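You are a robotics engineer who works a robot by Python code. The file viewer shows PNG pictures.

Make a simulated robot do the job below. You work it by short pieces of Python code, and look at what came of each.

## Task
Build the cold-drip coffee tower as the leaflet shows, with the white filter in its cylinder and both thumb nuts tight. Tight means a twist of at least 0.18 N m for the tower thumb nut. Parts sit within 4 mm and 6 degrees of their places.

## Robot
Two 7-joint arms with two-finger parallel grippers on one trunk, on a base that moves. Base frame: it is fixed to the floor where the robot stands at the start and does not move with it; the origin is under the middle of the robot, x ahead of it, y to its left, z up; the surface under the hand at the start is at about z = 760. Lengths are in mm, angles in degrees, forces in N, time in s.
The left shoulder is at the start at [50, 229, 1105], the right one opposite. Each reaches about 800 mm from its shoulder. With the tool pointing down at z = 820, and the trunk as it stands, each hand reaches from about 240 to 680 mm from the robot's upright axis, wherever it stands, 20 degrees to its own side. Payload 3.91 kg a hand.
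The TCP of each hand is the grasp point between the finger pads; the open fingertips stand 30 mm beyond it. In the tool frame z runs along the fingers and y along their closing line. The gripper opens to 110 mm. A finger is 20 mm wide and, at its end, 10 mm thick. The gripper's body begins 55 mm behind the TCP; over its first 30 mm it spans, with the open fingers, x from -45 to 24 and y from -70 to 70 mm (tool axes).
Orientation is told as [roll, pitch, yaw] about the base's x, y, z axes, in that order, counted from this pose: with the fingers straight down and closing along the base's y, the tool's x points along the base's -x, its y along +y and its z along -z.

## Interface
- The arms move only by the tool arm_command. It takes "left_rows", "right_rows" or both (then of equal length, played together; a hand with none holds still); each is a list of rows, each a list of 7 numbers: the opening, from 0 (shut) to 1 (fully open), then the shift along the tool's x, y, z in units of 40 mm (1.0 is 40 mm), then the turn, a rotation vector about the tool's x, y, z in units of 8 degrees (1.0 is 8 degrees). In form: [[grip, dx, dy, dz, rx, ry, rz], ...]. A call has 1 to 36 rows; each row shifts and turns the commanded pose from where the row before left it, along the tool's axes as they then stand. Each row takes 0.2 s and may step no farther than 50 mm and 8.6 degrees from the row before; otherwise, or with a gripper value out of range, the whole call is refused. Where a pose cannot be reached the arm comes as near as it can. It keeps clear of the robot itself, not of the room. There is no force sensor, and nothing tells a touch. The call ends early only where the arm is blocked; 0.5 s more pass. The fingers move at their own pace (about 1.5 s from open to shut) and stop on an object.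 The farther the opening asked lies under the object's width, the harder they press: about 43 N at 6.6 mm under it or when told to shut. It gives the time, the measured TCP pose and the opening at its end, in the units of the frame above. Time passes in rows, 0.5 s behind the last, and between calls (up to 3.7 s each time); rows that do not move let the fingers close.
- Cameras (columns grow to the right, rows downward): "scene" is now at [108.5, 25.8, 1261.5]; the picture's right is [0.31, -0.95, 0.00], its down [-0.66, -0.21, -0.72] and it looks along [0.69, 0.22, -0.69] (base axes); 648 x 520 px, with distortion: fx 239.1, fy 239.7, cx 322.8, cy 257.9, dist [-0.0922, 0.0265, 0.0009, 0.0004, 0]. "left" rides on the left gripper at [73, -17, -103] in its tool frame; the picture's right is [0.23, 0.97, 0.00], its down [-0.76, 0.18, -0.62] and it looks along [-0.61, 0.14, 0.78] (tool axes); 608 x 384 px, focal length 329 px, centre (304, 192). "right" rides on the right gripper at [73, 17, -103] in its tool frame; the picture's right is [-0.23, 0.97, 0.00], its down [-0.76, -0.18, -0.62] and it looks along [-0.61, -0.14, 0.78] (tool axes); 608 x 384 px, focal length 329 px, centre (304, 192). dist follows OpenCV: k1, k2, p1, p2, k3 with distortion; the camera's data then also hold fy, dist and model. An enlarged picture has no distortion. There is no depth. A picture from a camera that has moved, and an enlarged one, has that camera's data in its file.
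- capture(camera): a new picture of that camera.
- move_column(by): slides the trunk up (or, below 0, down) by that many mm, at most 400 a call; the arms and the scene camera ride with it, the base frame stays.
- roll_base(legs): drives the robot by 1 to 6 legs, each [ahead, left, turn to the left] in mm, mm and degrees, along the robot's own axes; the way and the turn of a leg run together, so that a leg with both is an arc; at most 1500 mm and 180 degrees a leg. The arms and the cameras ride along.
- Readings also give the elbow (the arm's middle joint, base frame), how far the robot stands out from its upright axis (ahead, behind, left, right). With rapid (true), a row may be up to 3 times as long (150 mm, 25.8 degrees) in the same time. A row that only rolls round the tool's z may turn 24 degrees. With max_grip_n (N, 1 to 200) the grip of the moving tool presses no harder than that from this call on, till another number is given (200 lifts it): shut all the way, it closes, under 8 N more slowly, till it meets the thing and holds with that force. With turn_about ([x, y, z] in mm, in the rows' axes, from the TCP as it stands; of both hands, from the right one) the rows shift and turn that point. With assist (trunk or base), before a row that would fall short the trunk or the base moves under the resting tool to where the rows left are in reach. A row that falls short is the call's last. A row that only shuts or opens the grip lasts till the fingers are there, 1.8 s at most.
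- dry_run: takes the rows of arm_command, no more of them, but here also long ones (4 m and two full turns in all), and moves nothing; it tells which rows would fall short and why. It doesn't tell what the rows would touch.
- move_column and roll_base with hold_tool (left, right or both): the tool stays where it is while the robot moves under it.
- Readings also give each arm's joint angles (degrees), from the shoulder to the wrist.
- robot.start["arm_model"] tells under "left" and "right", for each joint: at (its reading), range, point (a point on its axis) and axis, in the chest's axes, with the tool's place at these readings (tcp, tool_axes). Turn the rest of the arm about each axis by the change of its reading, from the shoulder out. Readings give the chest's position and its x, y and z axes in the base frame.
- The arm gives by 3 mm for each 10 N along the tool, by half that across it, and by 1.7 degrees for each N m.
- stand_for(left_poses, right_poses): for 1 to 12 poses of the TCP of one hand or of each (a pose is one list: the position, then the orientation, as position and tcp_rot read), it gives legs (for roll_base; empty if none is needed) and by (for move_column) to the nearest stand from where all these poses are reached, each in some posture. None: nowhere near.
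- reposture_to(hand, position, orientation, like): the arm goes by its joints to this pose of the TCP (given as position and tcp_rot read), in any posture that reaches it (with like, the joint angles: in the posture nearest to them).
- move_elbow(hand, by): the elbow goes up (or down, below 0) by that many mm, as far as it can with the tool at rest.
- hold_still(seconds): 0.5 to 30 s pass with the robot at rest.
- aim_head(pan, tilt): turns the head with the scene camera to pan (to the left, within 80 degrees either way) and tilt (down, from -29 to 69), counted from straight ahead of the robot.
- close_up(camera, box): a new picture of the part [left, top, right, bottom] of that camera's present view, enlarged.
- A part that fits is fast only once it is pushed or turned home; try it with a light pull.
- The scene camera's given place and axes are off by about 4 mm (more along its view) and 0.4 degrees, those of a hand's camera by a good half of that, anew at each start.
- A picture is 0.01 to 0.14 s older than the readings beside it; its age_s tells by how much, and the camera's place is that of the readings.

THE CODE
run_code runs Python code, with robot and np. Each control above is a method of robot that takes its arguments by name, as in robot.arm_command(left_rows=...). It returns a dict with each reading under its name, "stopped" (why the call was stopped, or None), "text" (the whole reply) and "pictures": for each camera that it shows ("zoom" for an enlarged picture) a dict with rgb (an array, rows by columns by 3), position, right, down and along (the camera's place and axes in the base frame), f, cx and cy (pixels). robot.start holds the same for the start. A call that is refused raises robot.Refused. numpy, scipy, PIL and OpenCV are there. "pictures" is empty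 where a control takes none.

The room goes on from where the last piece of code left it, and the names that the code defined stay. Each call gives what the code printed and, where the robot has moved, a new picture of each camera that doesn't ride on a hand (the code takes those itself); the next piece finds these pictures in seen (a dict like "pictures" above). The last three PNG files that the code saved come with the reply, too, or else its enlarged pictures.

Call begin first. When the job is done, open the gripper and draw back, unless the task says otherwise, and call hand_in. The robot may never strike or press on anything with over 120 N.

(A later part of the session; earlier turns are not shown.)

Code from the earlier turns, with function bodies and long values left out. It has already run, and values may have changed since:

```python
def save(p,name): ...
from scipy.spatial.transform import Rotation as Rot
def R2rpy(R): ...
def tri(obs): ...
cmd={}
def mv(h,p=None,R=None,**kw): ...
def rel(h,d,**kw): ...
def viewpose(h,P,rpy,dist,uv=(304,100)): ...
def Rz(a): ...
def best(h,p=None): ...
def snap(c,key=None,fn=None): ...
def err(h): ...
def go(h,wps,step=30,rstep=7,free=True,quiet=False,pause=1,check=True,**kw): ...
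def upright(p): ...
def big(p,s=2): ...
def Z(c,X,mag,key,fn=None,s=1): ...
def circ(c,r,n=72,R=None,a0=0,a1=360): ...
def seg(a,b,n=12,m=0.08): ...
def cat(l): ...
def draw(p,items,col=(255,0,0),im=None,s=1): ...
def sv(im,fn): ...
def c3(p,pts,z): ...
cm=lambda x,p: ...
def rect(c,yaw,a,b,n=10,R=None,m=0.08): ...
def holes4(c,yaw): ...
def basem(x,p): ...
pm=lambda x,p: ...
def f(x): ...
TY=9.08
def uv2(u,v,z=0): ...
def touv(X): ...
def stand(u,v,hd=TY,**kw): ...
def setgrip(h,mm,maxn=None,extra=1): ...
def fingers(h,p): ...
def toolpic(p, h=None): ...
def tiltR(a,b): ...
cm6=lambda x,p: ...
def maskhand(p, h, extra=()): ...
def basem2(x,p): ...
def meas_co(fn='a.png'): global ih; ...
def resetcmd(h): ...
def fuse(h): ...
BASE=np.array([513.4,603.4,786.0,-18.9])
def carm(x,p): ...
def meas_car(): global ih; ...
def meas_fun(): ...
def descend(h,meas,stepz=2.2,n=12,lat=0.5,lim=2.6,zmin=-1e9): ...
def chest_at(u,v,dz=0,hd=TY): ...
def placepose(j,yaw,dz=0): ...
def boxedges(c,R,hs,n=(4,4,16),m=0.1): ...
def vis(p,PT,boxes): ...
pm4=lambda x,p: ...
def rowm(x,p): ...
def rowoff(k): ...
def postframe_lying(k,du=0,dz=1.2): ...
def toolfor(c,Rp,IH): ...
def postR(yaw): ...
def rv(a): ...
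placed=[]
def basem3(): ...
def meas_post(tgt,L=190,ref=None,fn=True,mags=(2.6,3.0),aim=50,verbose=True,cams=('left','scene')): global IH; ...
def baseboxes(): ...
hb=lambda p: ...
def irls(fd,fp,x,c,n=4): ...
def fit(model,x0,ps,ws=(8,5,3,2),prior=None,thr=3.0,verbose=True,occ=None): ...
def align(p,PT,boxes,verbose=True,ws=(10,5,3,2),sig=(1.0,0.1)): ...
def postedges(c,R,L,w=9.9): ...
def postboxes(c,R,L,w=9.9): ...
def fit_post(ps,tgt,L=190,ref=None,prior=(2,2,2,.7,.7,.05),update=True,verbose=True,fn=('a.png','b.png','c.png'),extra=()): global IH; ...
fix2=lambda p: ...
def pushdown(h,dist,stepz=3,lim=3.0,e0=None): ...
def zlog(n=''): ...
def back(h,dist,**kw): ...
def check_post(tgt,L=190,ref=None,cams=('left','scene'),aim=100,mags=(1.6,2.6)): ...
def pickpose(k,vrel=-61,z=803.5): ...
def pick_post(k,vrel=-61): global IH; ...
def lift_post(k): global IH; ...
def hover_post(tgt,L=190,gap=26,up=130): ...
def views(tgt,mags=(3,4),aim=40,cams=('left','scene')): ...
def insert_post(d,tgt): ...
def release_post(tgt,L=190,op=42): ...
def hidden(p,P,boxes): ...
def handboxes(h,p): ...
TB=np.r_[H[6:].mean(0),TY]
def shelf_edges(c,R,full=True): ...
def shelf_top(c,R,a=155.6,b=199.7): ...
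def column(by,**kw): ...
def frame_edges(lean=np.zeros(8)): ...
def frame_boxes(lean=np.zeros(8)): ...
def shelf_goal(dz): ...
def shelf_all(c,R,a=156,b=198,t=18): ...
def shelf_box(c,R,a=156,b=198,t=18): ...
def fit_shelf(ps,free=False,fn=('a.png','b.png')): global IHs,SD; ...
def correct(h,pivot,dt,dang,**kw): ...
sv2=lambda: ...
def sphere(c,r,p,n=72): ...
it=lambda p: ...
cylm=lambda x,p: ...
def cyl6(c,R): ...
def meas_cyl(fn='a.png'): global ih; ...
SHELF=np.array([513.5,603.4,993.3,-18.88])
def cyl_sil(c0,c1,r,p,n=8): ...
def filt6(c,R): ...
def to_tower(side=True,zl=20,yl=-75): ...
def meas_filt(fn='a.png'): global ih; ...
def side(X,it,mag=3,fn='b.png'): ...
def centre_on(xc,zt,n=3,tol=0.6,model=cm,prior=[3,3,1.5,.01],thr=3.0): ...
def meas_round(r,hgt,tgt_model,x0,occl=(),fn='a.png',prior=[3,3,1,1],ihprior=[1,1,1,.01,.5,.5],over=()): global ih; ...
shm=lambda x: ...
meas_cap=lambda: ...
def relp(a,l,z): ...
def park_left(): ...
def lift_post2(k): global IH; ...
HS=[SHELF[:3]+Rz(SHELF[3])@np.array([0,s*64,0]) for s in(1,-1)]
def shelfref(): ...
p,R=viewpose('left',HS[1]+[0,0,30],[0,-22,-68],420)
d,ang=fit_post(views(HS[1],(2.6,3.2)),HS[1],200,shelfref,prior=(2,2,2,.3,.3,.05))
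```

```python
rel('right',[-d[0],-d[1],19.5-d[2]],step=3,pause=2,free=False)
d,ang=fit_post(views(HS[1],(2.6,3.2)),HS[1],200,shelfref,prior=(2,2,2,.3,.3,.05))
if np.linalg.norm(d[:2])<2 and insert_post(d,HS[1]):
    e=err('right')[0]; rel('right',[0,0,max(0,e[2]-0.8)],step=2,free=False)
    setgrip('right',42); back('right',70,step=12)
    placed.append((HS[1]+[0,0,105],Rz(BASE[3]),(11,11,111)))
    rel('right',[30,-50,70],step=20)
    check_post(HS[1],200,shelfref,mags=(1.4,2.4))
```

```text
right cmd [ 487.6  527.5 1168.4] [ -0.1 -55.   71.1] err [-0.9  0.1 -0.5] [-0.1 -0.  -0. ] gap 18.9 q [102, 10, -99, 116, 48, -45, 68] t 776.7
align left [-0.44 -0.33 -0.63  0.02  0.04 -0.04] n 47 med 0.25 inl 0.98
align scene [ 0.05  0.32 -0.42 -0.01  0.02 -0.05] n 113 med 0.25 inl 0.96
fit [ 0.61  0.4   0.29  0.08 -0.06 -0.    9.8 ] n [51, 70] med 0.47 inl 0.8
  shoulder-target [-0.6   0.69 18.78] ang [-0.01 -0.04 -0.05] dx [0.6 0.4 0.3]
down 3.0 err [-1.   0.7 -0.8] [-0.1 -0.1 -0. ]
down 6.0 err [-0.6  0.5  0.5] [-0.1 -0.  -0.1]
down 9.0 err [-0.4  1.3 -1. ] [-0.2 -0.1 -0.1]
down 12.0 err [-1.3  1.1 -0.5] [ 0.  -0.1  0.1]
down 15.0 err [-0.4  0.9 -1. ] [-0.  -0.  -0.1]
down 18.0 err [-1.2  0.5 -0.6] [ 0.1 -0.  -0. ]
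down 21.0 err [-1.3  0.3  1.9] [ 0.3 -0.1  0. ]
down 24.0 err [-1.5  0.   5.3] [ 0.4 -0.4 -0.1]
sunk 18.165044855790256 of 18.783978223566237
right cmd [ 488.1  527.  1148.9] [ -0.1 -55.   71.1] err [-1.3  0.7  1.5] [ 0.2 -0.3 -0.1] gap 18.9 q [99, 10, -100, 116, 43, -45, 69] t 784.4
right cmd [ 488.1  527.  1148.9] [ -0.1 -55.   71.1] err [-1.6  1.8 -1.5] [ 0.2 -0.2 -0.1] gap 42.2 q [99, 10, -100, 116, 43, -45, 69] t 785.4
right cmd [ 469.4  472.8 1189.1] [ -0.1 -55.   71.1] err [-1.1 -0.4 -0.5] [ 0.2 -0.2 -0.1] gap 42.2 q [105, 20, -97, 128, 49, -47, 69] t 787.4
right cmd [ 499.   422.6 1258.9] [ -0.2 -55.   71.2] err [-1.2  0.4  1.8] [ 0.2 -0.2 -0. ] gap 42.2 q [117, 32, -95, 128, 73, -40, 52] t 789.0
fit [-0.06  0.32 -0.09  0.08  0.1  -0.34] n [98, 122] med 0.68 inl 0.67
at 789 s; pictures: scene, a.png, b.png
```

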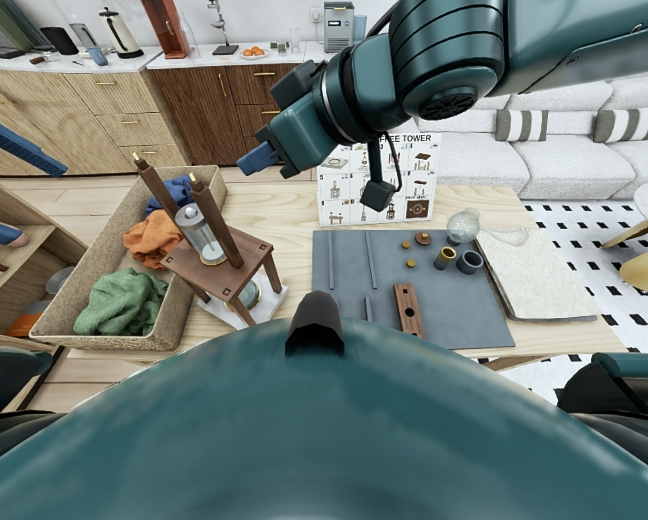

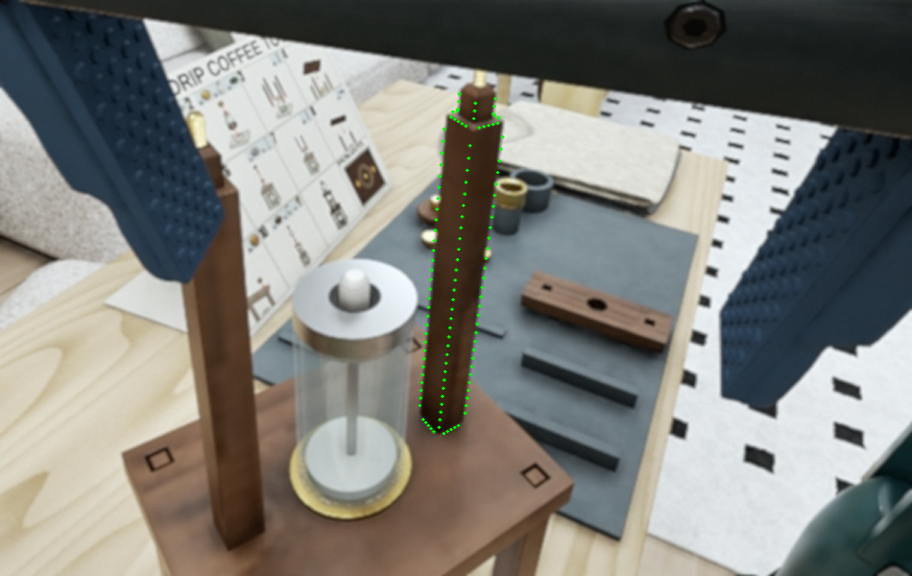

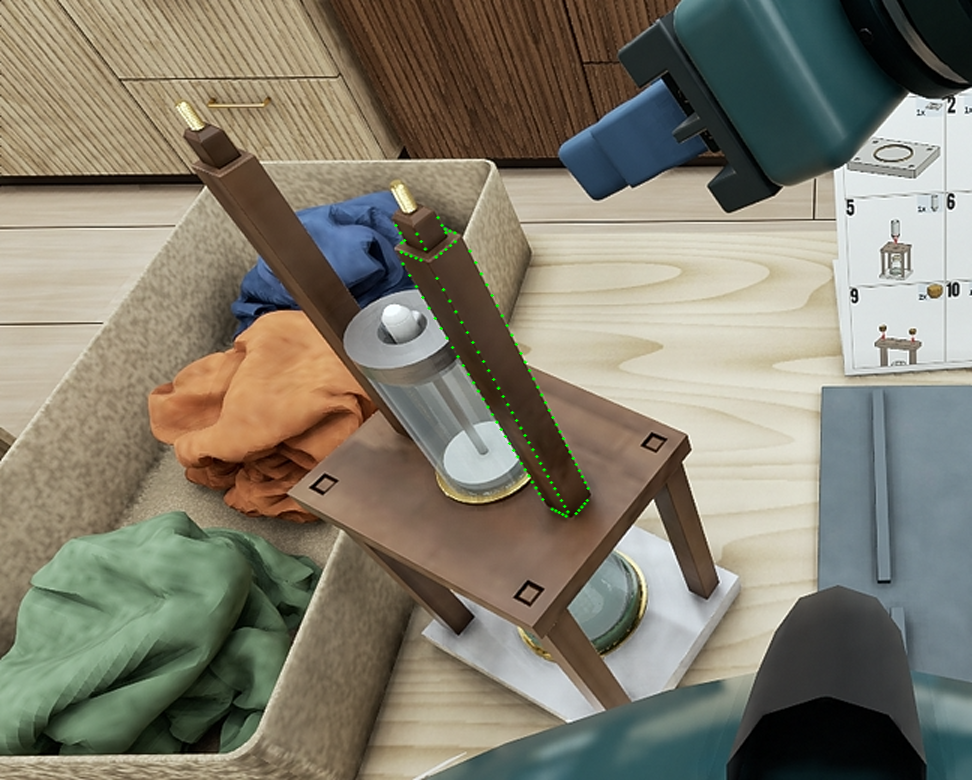

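```python
mv('left',[330,800,1270],[0,-20,-60]); park_left()
go('right',[([540,330,1240],[0,-30,50]),([540,180,1150],[0,0,9.08])])
column(-110)
setgrip('right',78,extra=0)
mv('right',[TB[0],TB[1],900],[0,0,9.08],pause=2)
def bar_top(c,R):
    L=[rect(c,0,175.8,56,24,R=R),circ(c,12.6,32,R=R)]
    for i in(64,-64): L.append(rect(c+R@np.array([i,0,0]),0,12.3,12.3,5,R=R,m=0.2))
    return cat(L)
p=maskhand(big(snap('right'),2),'right')
x=fit(lambda x,p:bar_top(x[:3],Rz(x[3])),TB,[p],prior=[3,3,1,.5]); t,R=p['tool']; print(R.T@(x[:3]-t))
mv('right',[x[0],x[1],845],step=15)
mv('right',[x[0],x[1],813],step=8,pause=2)
p=maskhand(big(snap('right'),2),'right')
x=fit(lambda x,p:bar_top(x[:3],Rz(x[3])),TB,[p],prior=[3,3,1,.5]); t,R=p['tool']; print(R.T@(x[:3]-t))
sv(draw(p,[bar_top(x[:3],Rz(x[3]))]),'a.png')
```

```text
left cmd [ 330.  800. 1270.] [  0. -20. -60.] err [-0.8  0.1 -1.1] [-0.2 -0.2 -0. ] gap 109.8 q [57, 118, -37, 109, 131, -97, -63] t 790.4
left cmd [ 204.3  966.5 1210.5] [  0. -15. -50.] err [-1.5  0.3 -0.2] [-0.2  0.3  0. ] gap 109.8 q [64, 125, -62, 85, 119, -98, -93] t 792.6
left elbow uv [  97.89  775.37 1346.  ] wrist [ 328.61  965.51 1394.04]
right cmd [ 540.  180. 1150.] [0.  0.  9.1] err [-0.2  2.  -0.7] [ 0.  -0.1  0.1] gap 42.2 q [123, 49, -115, 121, 109, -80, 66] t 796.1
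[141.1, 309.2, 1162.6] [-381.0, 122.0]
right cmd [ 538.9  181.6 1039.2] [ 0.  -0.   9.2] err [0.2 0.1 0.3] [-0.1  0.3  0. ] gap 78.0 q [124, 48, -115, 121, 109, -80, 65] t 799.6
right cmd [526.4 128.3 900. ] [0.  0.  9.1] err [-0.5  1.9  0.4] [-0.   0.3  0.2] gap 78.0 q [108, 57, -126, 126, 86, -68, 66] t 801.1
fit [525.74 128.63 797.76   9.14] n [114] med 0.3 inl 0.96
[ -0.29  -1.49 102.55]
right cmd [525.7 128.6 845. ] [0.  0.1 9.2] err [-0.5  0.1 -1.1] [-0.1  0.1  0.1] gap 78.0 q [97, 56, -124, 123, 77, -64, 68] t 802.5
right cmd [525.7 128.6 813. ] [-0.   0.2  9.2] err [ 0.1  0.4 -0.3] [0.1 0.  0. ] gap 78.0 q [92, 54, -125, 120, 73, -61, 69] t 803.7
fit [527.07 128.66 797.44   9.19] n [57] med 0.55 inl 0.63
[-1.29 -0.38 15.23]
at 804 s; pictures: scene, a.png
```

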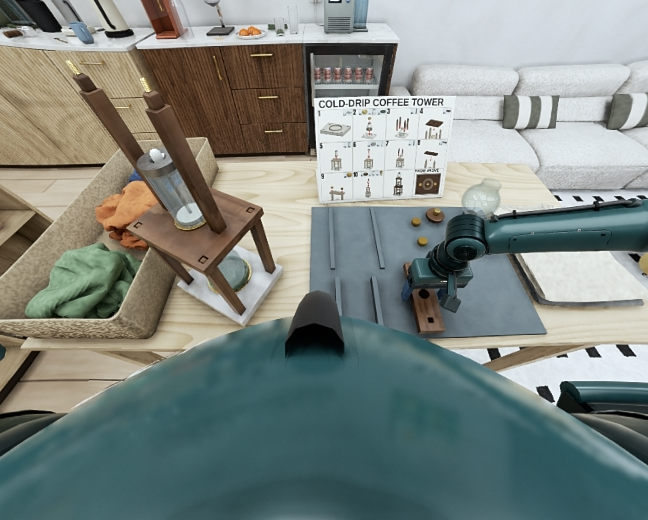

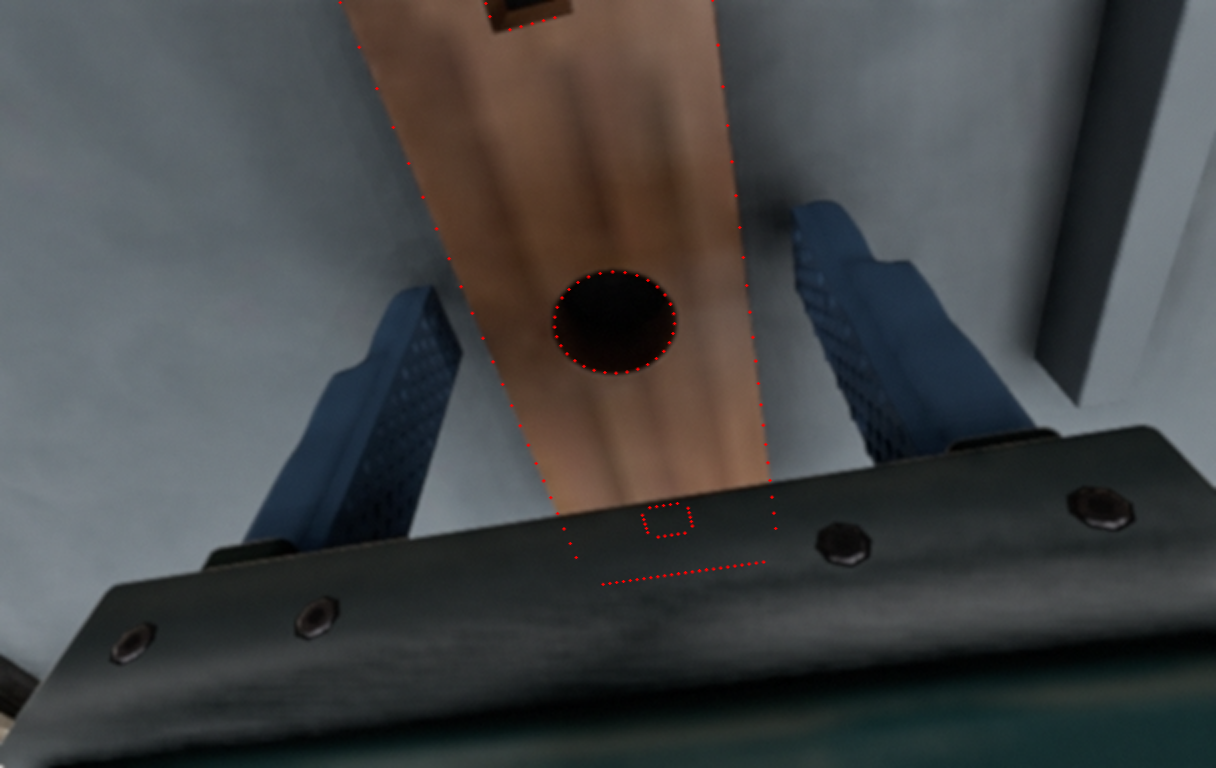

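```python
setgrip('right',0,200)
t,R=best('right'); IHb=[np.array([-0.8,0,14.4]),R.T@Rz(TY)]
rel('right',[0,0,40],step=10)
mv('right',[570,150,1130],[0,0,30],step=30)
column(115)
mv('right',[580,200,1290],[0,0,45],step=30)
stand(180,430)
PT=SHELF[:3]+[0,0,200]   # level of the long posts' upper shoulders
p,R=viewpose('left',PT+[0,0,-10],[0,-50,-65],380); print(p)
go('left',[([330,920,1280],[0,-35,-60]),(p,R)],pause=1)
def upper_edges(lean=np.zeros(4)):
    L=[shelfref()]
    for j,hh in enumerate(HS):
        R=rv([lean[2*j],lean[2*j+1],0])@Rz(SHELF[3]); L.append(postedges(hh+R[:,2]*100,R,200,9.8))
    return cat(L)
def upper_boxes(lean=np.zeros(4)):
    B=list(placed[:5])
    for j,hh in enumerate(HS):
        R=rv([lean[2*j],lean[2*j+1],0])@Rz(SHELF[3]); B+=postboxes(hh+R[:,2]*100,R,200,9.8)
    return B
uv_=lambda: [Z('left',PT+[0,0,-10],1.6,'w1',None,2),Z('scene',PT-[0,0,70],2.2,'w2',None,1.5)]
ps=uv_()
for p in ps: align(p,upper_edges(),upper_boxes()+hb(p))
lean2=fit(lambda x,p:upper_edges(x),np.zeros(4),ps,ws=(5,3,2),prior=[1]*4,occ=lambda x,p:upper_boxes(x)+hb(p))
BARYAW=SHELF[3]+90
t,R=toolfor(PT+[0,0,17.5+42],Rz(BARYAW),IHb); print(t,R2rpy(R))
go('right',[(t+[0,0,30],R)],step=25); go('right',[(t,R)],step=10,pause=2)
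def bar_all(c,R,th=17.3):
    L=[boxedges(c-R[:,2]*th/2,R,(87.8,27.9,th/2),(30,10,4),0.04),circ(c,12.7,32,R=R)]
    for i in(64,-64): L.append(rect(c+R@np.array([i,0,0]),0,12.3,12.3,5,R=R,m=0.2))
    return cat(L)
def bar_box(c,R,th=17.3,g=0): return [(c-R[:,2]*th/2,R,(87.75+g,27.85+g,th/2-.02+g))]
def fit_bar(ps,fn=('a.png','b.png')):
    global IHb
    t,R=best('right'); c0=t+R@IHb[0]; R0s=R@IHb[1]
    for p in ps: align(p,upper_edges(lean2),upper_boxes(lean2)+hb(p)+bar_box(c0,R0s,g=2))
    PR=lambda x:(c0+x[:3],rv(x[3:6])@R0s)
    x=fit(lambda x,p:bar_all(*PR(x)),np.zeros(6),ps,ws=(10,6,3,2),prior=[2,2,2,.5,.5,.5],occ=lambda x,p:bar_box(*PR(x))+hb(p)+upper_boxes(lean2))
    c,Rs=PR(x); IHb=[R.T@(c-t),R.T@Rs]
    off=np.radians(lean2.reshape(2,2)[:,::-1]*[1,-1])*210
    d=c-Rs[:,2]*17.3-PT-np.r_[off.mean(0),0]; ang=np.degrees(Rot.from_matrix(Rs@Rz(BARYAW).T).as_rotvec()); print('bottom-PT',d,'ang',ang,'post tops off',off.ravel())
    for p,f in zip(ps,fn):
        B=bar_box(*PR(x))+hb(p)+upper_boxes(lean2)
        sv(draw(p,[vis(p,bar_all(*PR(x)),B)],(0,255,0),draw(p,[vis(p,upper_edges(lean2),B)])),f)
    return d,ang
d,ang=fit_bar(uv_())
```

```text
right cmd [525.8 128.7 812.9] [0.  0.2 9.2] err [ 0.1  0.1 -0.2] [0. 0. 0.] gap 55.2 q [92, 54, -125, 120, 73, -61, 69] t 804.9
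right cmd [525.8 128.7 852.9] [0.  0.2 9.2] err [ 1.3 -1.6 -0.5] [ 0.  0. -0.] gap 55.2 q [97, 57, -124, 123, 78, -65, 67] t 806.3
right cmd [ 570.  150. 1130.] [ 0.  0. 30.] err [ 1.1 -0.3  0.6] [0.1 0.  0. ] gap 55.2 q [125, 52, -103, 110, 115, -97, 36] t 808.9
[142.7, 309.8, 1277.0] [-496.0, 7.0]
right cmd [ 580.  200. 1290.] [ 0.  0. 45.] err [-0.5  0.4  0. ] [-0.1  0.2 -0.1] gap 55.2 q [125, 41, -98, 100, 119, -100, 23] t 812.7
[108.8, 451.0, 8.6] [109.6, 454.2, 1276.3] [469.0, 295.0, 742.0, 482.0] None
stand uv [ 179.91  431.21 1276.3 ]
[ 395.58  811.39 1289.08]
left cmd [ 395.6  811.4 1289.1] [  0. -50. -65.] err [-0.5 -1.5  0.2] [ 0.  -0.1 -0.2] gap 109.8 q [62, 99, -38, 116, 143, -76, -50] t 818.9
align left [-0.55  1.72  0.81  0.01 -0.01 -0.04] n 98 med 0.9 inl 0.55
align scene [-0.12  0.   -0.31  0.01 -0.03 -0.06] n 337 med 0.28 inl 0.98
fit [ 0.01 -0.02 -0.01  0.04] n [94, 337] med 0.32 inl 0.89
[ 513.27  602.69 1267.2 ] [ 0.06  0.21 71.27]
right cmd [ 513.3  602.7 1297.2] [ 0.1  0.2 71.3] err [ 1.  -0.9 -1.3] [-0.  -0.  -0.3] gap 55.2 q [120, -4, -91, 66, 119, -99, 10] t 821.6
right cmd [ 513.3  602.7 1267.2] [ 0.1  0.2 71.3] err [-0.3 -1.1  1. ] [ 0.  -0.1  0.3] gap 55.2 q [118, -3, -93, 71, 118, -95, 11] t 823.1
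align left [-0.82  1.07  0.58  0.    0.02 -0.05] n 85 med 0.71 inl 0.65
align scene [-0.35 -0.1  -0.97  0.03 -0.08 -0.05] n 327 med 0.32 inl 0.95
fit [-1.01 -0.44  0.41 -0.16 -0.05 -0.14] n [148, 158] med 0.3 inl 0.85
bottom-PT [-1.29 -1.61 43.61] ang [-0.15 -0.14  0.12] post tops off [-0.06 -0.04  0.15  0.04]
at 823 s; pictures: scene, a.png, b.png
```

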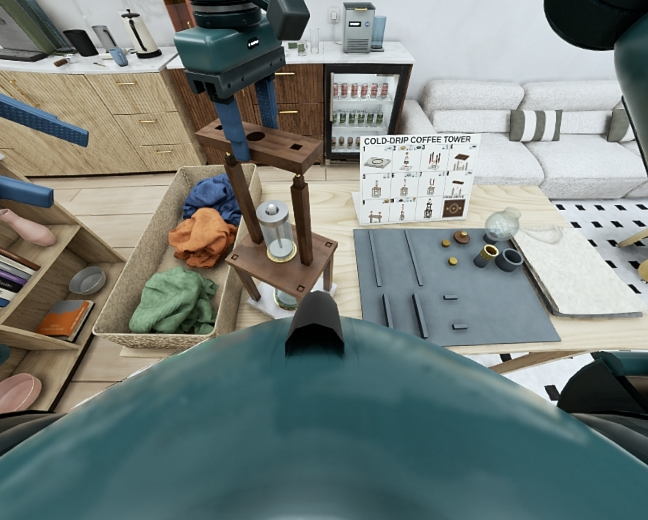

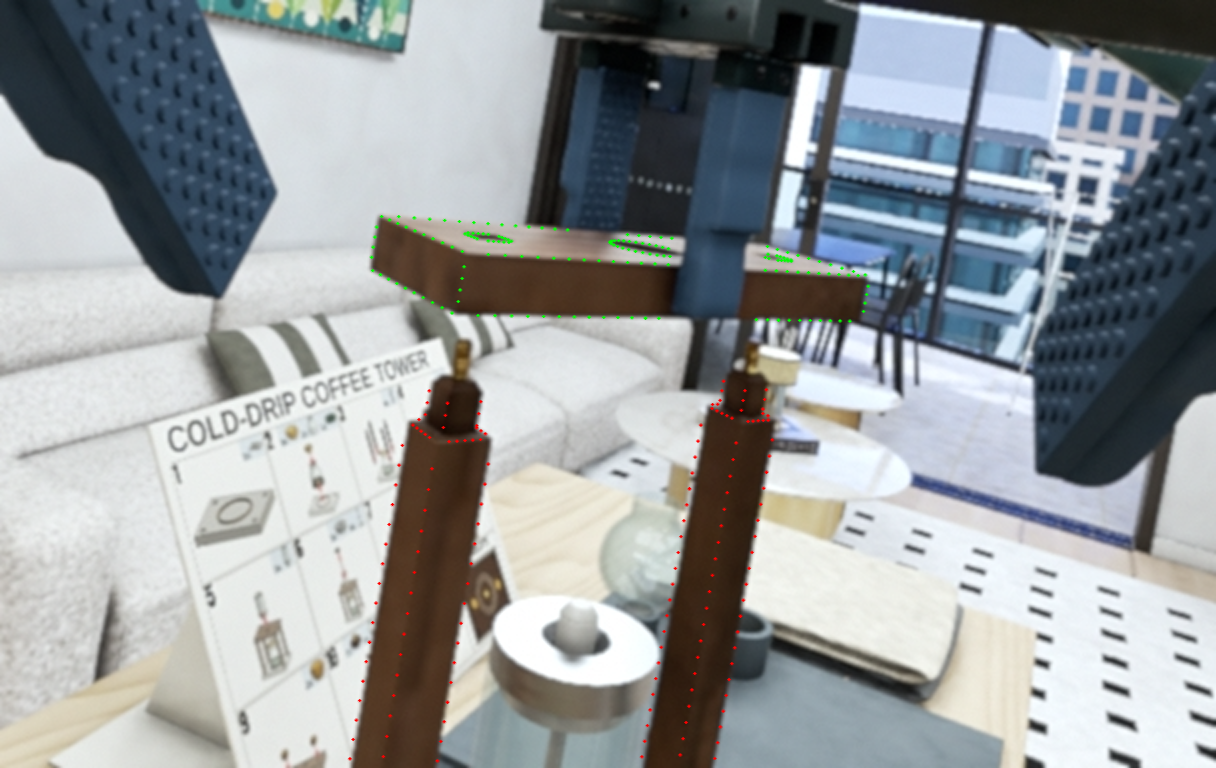

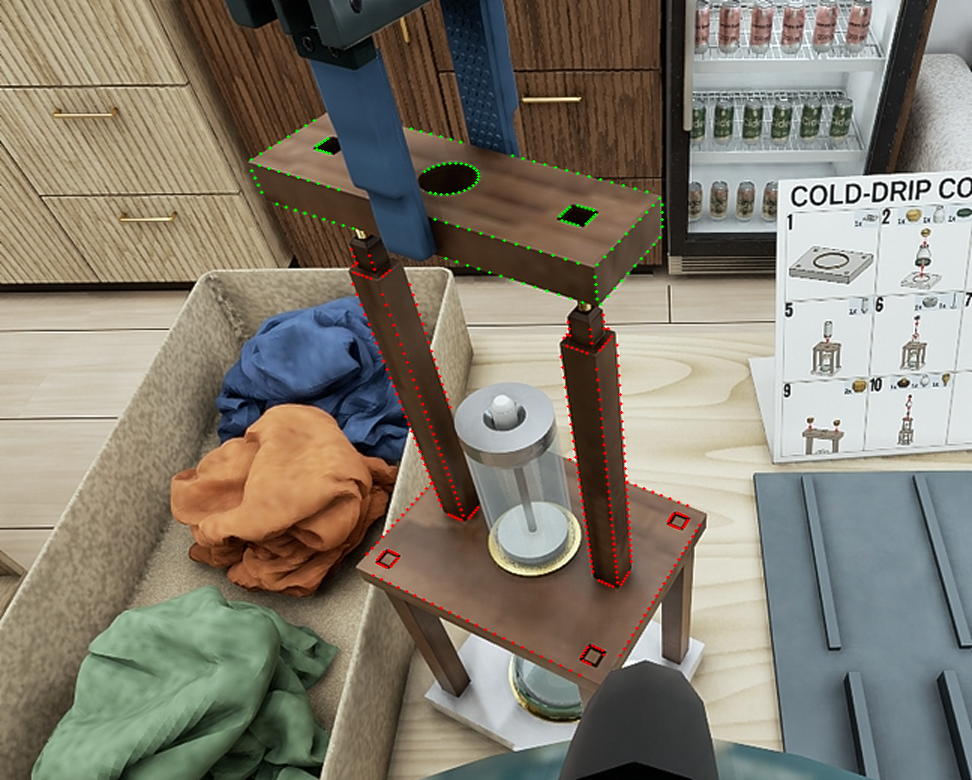

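```python
correct('right',PT+d,np.array([-d[0],-d[1],32-d[2]]),-ang*0.7,step=4,pause=3,free=False)
d,ang=fit_bar(uv_())
assert np.linalg.norm(d[:2])<2
rel('right',[-d[0],-d[1],19.5-d[2]],step=3,pause=2,free=False)
d,ang=fit_bar(uv_())
assert np.linalg.norm(d[:2])<1.6
rel('right',[-d[0]*.7,-d[1]*.7,0],free=False,quiet=True)
pushdown('right',d[2]+6,2.5,3.5,0.0)
d,ang=fit_bar(uv_())
```

```text
right cmd [ 514.5  603.8 1256. ] [ 0.2  0.1 71.3] err [-1.4 -0.4  0.1] [-0.2 -0.2  0.3] gap 55.2 q [117, -3, -94, 72, 118, -94, 12] t 824.4
align left [-1.09  2.45  0.76  0.04  0.02 -0.08] n 72 med 0.66 inl 0.76
align scene [-0.37 -0.05 -0.69  0.01 -0.07 -0.05] n 309 med 0.29 inl 0.95
fit [ 1.15 -0.02  0.5   0.05 -0.06 -0.04] n [150, 156] med 0.32 inl 0.83
bottom-PT [-0.04  0.18 32.  ] ang [-0.19 -0.22  0.17] post tops off [-0.06 -0.04  0.15  0.04]
right cmd [ 514.5  603.6 1243.5] [ 0.2  0.1 71.3] err [-0.9 -0.7  0.6] [-0.1 -0.1  0.3] gap 55.2 q [116, -3, -94, 73, 117, -93, 12] t 825.9
align left [-0.72  0.49 -0.37 -0.02  0.04 -0.03] n 69 med 0.31 inl 0.86
align scene [-0.11  0.02 -0.17 -0.   -0.02 -0.05] n 285 med 0.3 inl 0.98
fit [ 0.72  0.35 -0.69  0.02 -0.15  0.13] n [90, 155] med 0.29 inl 0.84
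bottom-PT [ 1.31  0.04 19.28] ang [-0.11 -0.33  0.3 ] post tops off [-0.06 -0.04  0.15  0.04]
down 2.5 err [-0.7 -1.   0.7] [-0.2 -0.1  0.3]
down 5.0 err [-1.4 -0.5  2.1] [-0.1 -0.2  0.3]
down 7.5 err [-0.6 -0.7  1.3] [-0.1 -0.2  0.2]
down 10.0 err [-0.3 -0.7  1.8] [-0.2 -0.2  0.2]
down 12.5 err [-0.8  0.4  1.5] [-0.2 -0.1  0.3]
down 15.0 err [-0.9  0.2  1.2] [-0.1 -0.2  0.3]
down 17.5 err [-1.   0.8  1.8] [-0.1 -0.1  0.3]
down 20.0 err [-0.3  0.1  2.1] [-0.1 -0.2  0.3]
down 22.5 err [-0.3  0.1  4.3] [-0.1 -0.2  0.3]
align left [-0.65  0.77  0.    0.02  0.01 -0.04] n 56 med 0.52 inl 0.75
align scene [ 0.03  0.24 -0.3  -0.   -0.01 -0.08] n 273 med 0.3 inl 0.99
fit [-0.73 -0.68  0.21 -0.02 -0.11  0.06] n [116, 152] med 0.37 inl 0.77
bottom-PT [0.25 0.14 0.72] ang [-0.1  -0.48  0.27] post tops off [-0.06 -0.04  0.15  0.04]
at 833 s; pictures: scene, a.png, b.png
```

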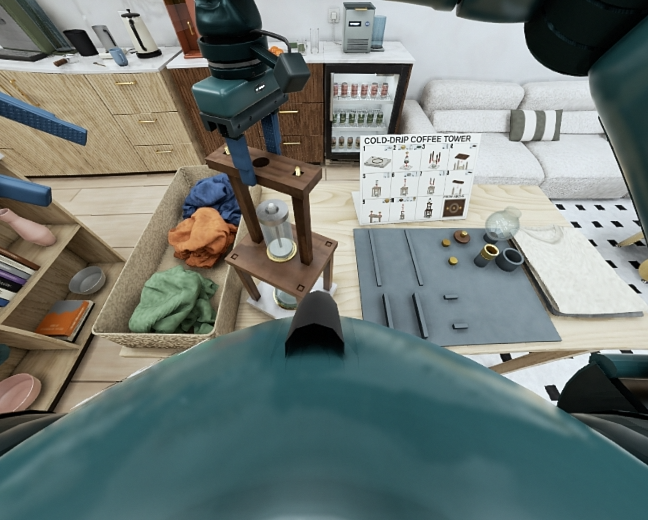

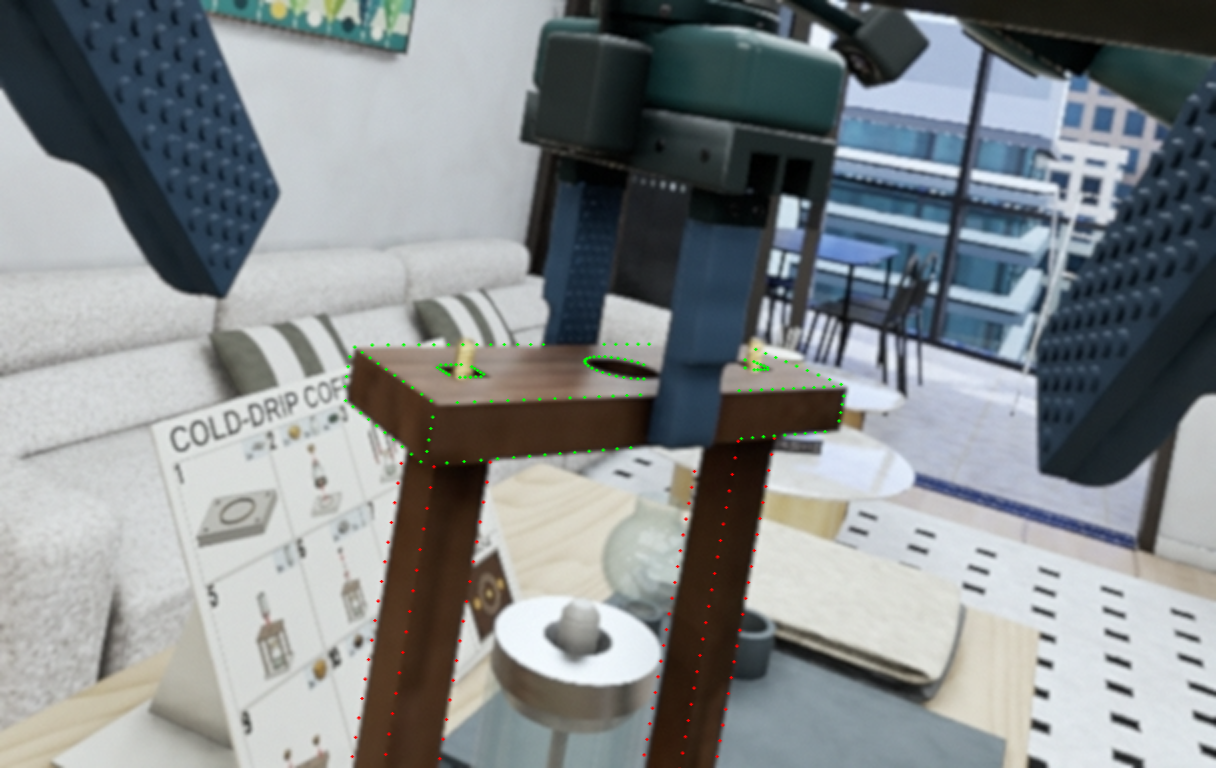

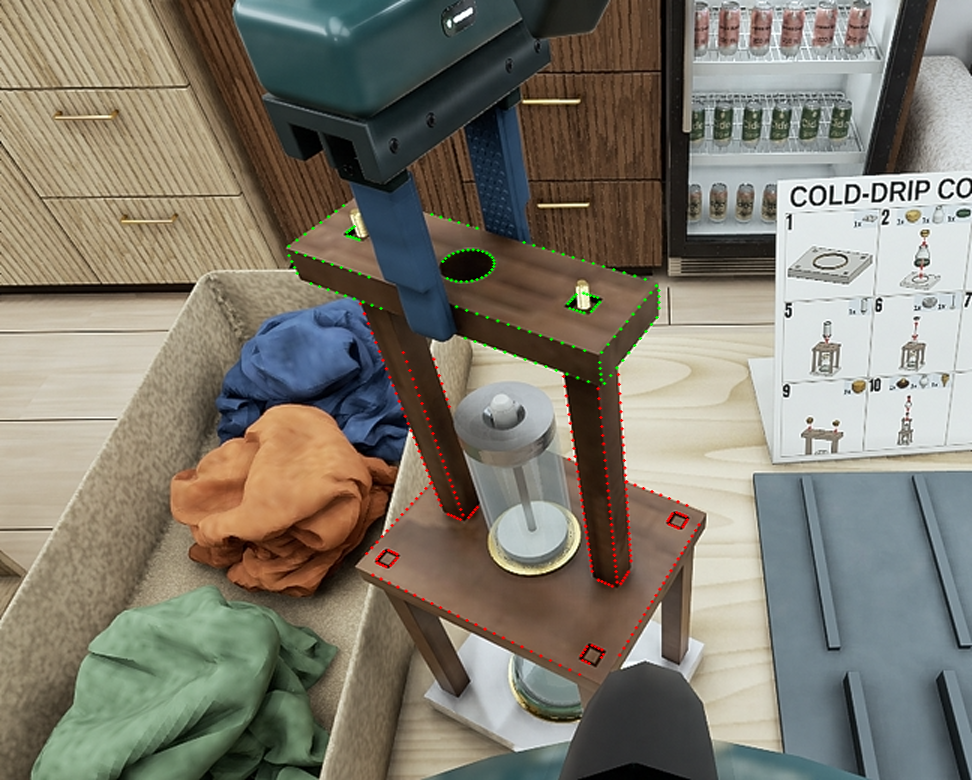

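```python
print(cmd['right'], err('right'))
```

```text
[array([ 513.61,  603.57, 1221.01]), array([[-0.32, -0.95, -0.  ],
       [-0.95,  0.32, -0.  ],
       [ 0.  ,  0.  , -1.  ]])] (array([-0.35,  0.08,  4.27]), array([-0.11, -0.17,  0.25]))
at 833 s; pictures: none, as the robot has not moved
```

```python
rel('right',[0,0,3.5],free=False,step=2); print(err('right'))
setgrip('right',80)
rel('right',[0,0,70],step=15)
p=snap('right'); save(big(p,2),'a.png')
p=snap('left'); save(big(p,2),'b.png')
```

```text
right cmd [ 513.6  603.6 1224.5] [ 0.2  0.1 71.3] err [-0.2  0.7  1.3] [-0.1 -0.2  0.2] gap 55.2 q [116, -2, -96, 74, 116, -90, 13] t 833.6
(array([-0.22,  0.67,  1.27]), array([-0.11, -0.2 ,  0.22]))
right cmd [ 513.6  603.6 1224.5] [ 0.2  0.1 71.3] err [-0.7  0.6  0.8] [-0.1 -0.1  0.3] gap 80.3 q [115, -2, -96, 75, 116, -90, 13] t 834.6
right cmd [ 513.6  603.6 1294.5] [ 0.2  0.1 71.3] err [-0.  -1.5  0.9] [-0.1 -0.2  0.3] gap 80.3 q [121, -4, -92, 66, 120, -98, 9] t 836.4
at 836 s; pictures: scene, a.png, b.png
```

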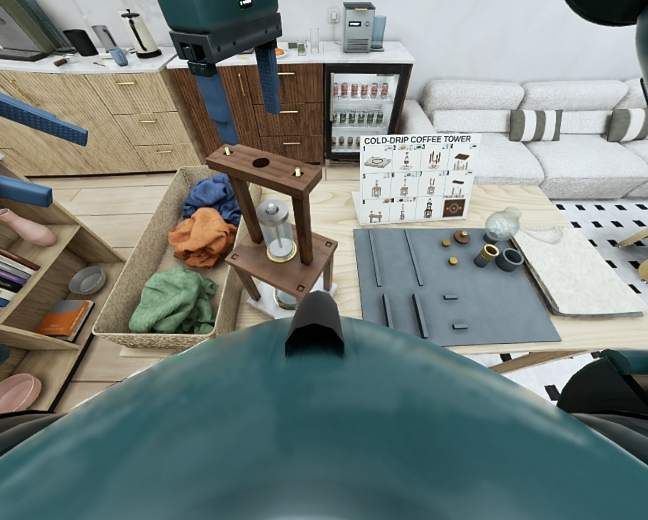

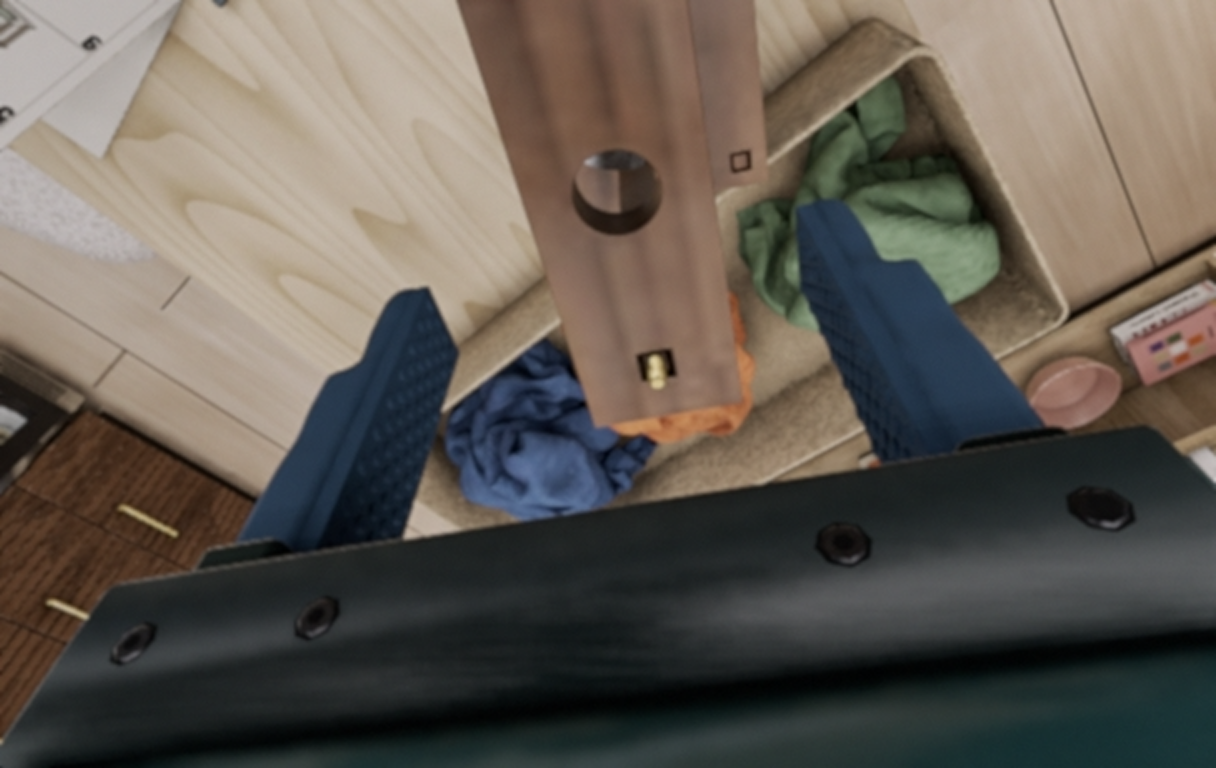

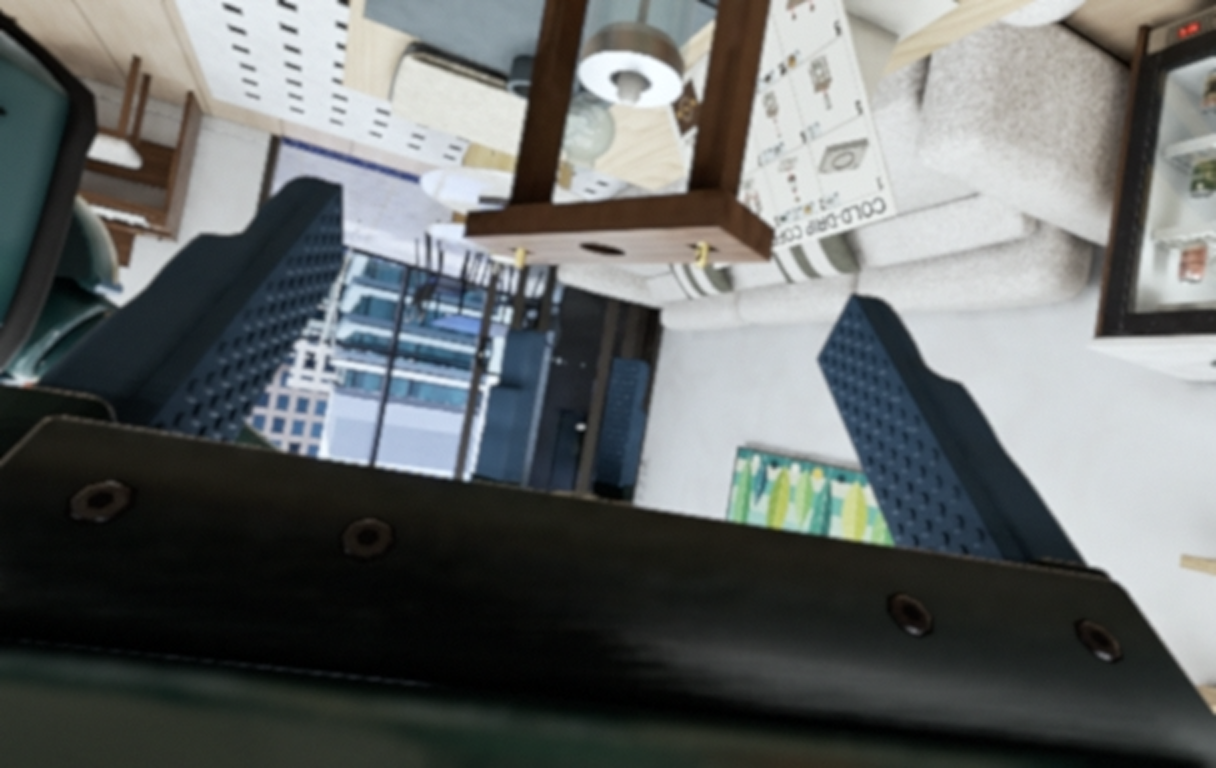

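```python
print(HS,PT,SHELF,BARYAW)
zs=Z('scene',[513.5,603.4,1205],4,'barS','a.png',1.5)
zl=Z('left',[513.5,603.4,1205],3,'barL','b.png',1.5)
r=robot.close_up(camera='scene',box=[352,128,488,228]); save(big(r['pictures']['zoom'],2),'c.png')
```

```text
[array([534.21, 663.96, 993.3 ]), array([492.79, 542.84, 993.3 ])] [ 513.5  603.4 1193.3] [513.5  603.4  993.3  -18.88] 71.12
at 836 s; pictures: a.png, b.png, c.png
```

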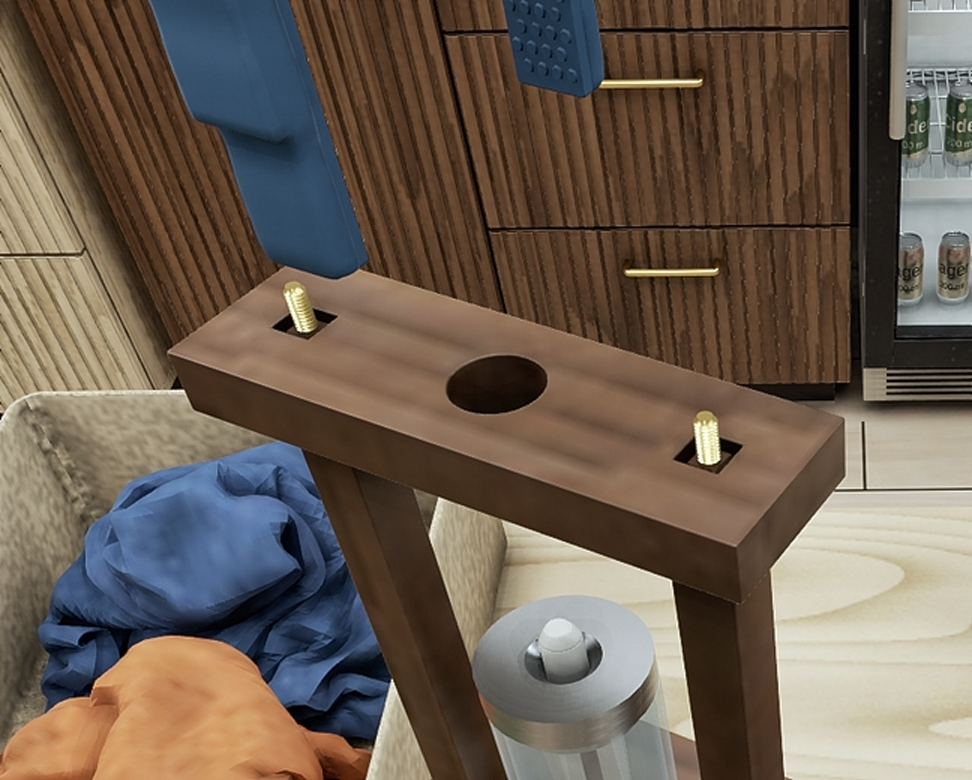

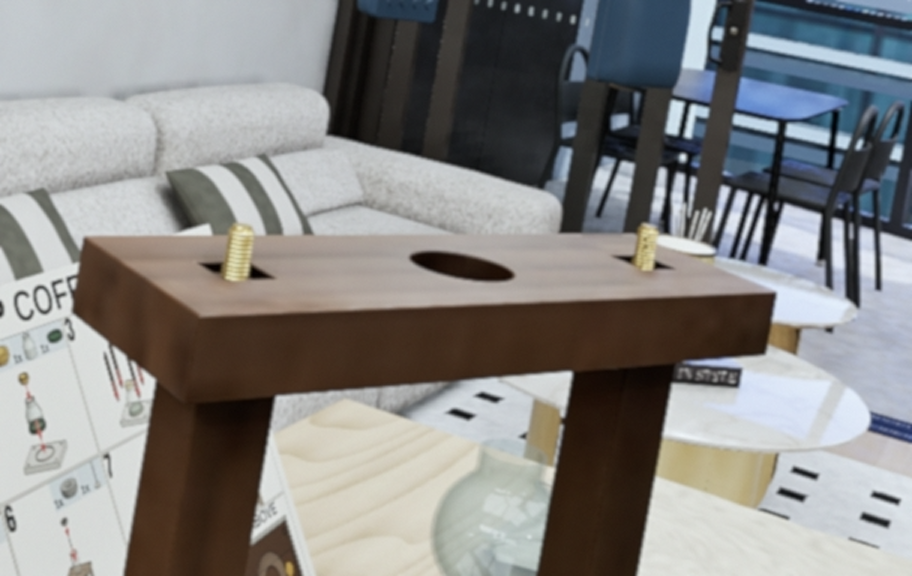

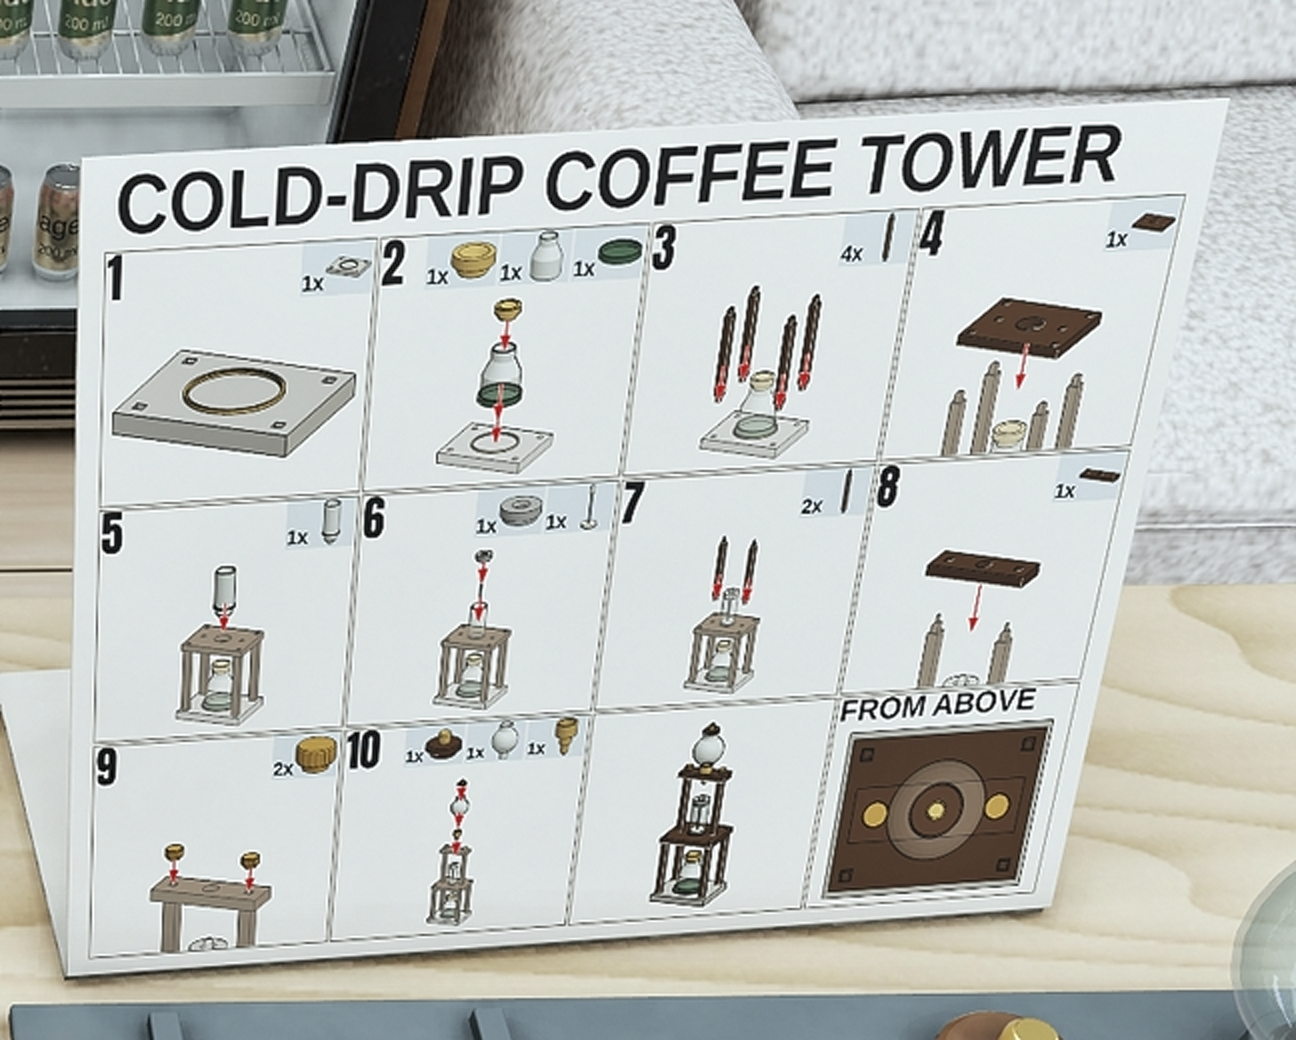

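```python
pr=maskhand(big(snap('right'),2),'right')
barm=lambda x,p: bar_top(x[:3],rv([x[4],x[5],0])@Rz(x[3]))
for p in (zs,zl,pr):
    x=fit(barm,[513.5,603.4,1211,71.1,0,0],[p],ws=(14,8,4,2),prior=[3,3,3,1,.3,.3])
XB=fit(barm,[513.5,603.4,1211,71.1,0,0],[zs,zl,pr],ws=(14,8,4,2),prior=[3,3,3,1,.5,.5])
Rb=Rz(XB[3])
its=[barm(XB,None)]+[seg(XB[:3]+Rb@[s*64,0,0],XB[:3]+Rb@[s*64,0,11],6) for s in(1,-1)]
sv(draw(zs,its),'a.png'); sv(draw(zl,its),'b.png'); sv(draw(pr,its),'c.png')
print(tri([(zs,293,286),(zl,241,227)]), tri([(zs,705,416),(zl,647,227)]))
```

```text
fit [ 513.33  603.83 1212.     71.29   -0.02    0.15] n [162] med 0.2 inl 0.83
fit [ 513.06  603.56 1211.06   71.52    0.09   -0.03] n [161] med 0.27 inl 0.94
fit [ 513.33  604.15 1209.61   71.35   -0.     -0.01] n [94] med 0.24 inl 0.76
fit [ 513.72  604.18 1211.38   71.79    0.06   -0.37] n [143, 134, 55] med 0.68 inl 0.62
(array([ 534.45,  664.48, 1221.27]), [0.48, 0.48]) (array([ 493.66,  543.39, 1221.17]), [0.43, 0.43])
at 836 s; pictures: a.png, b.png, c.png
```

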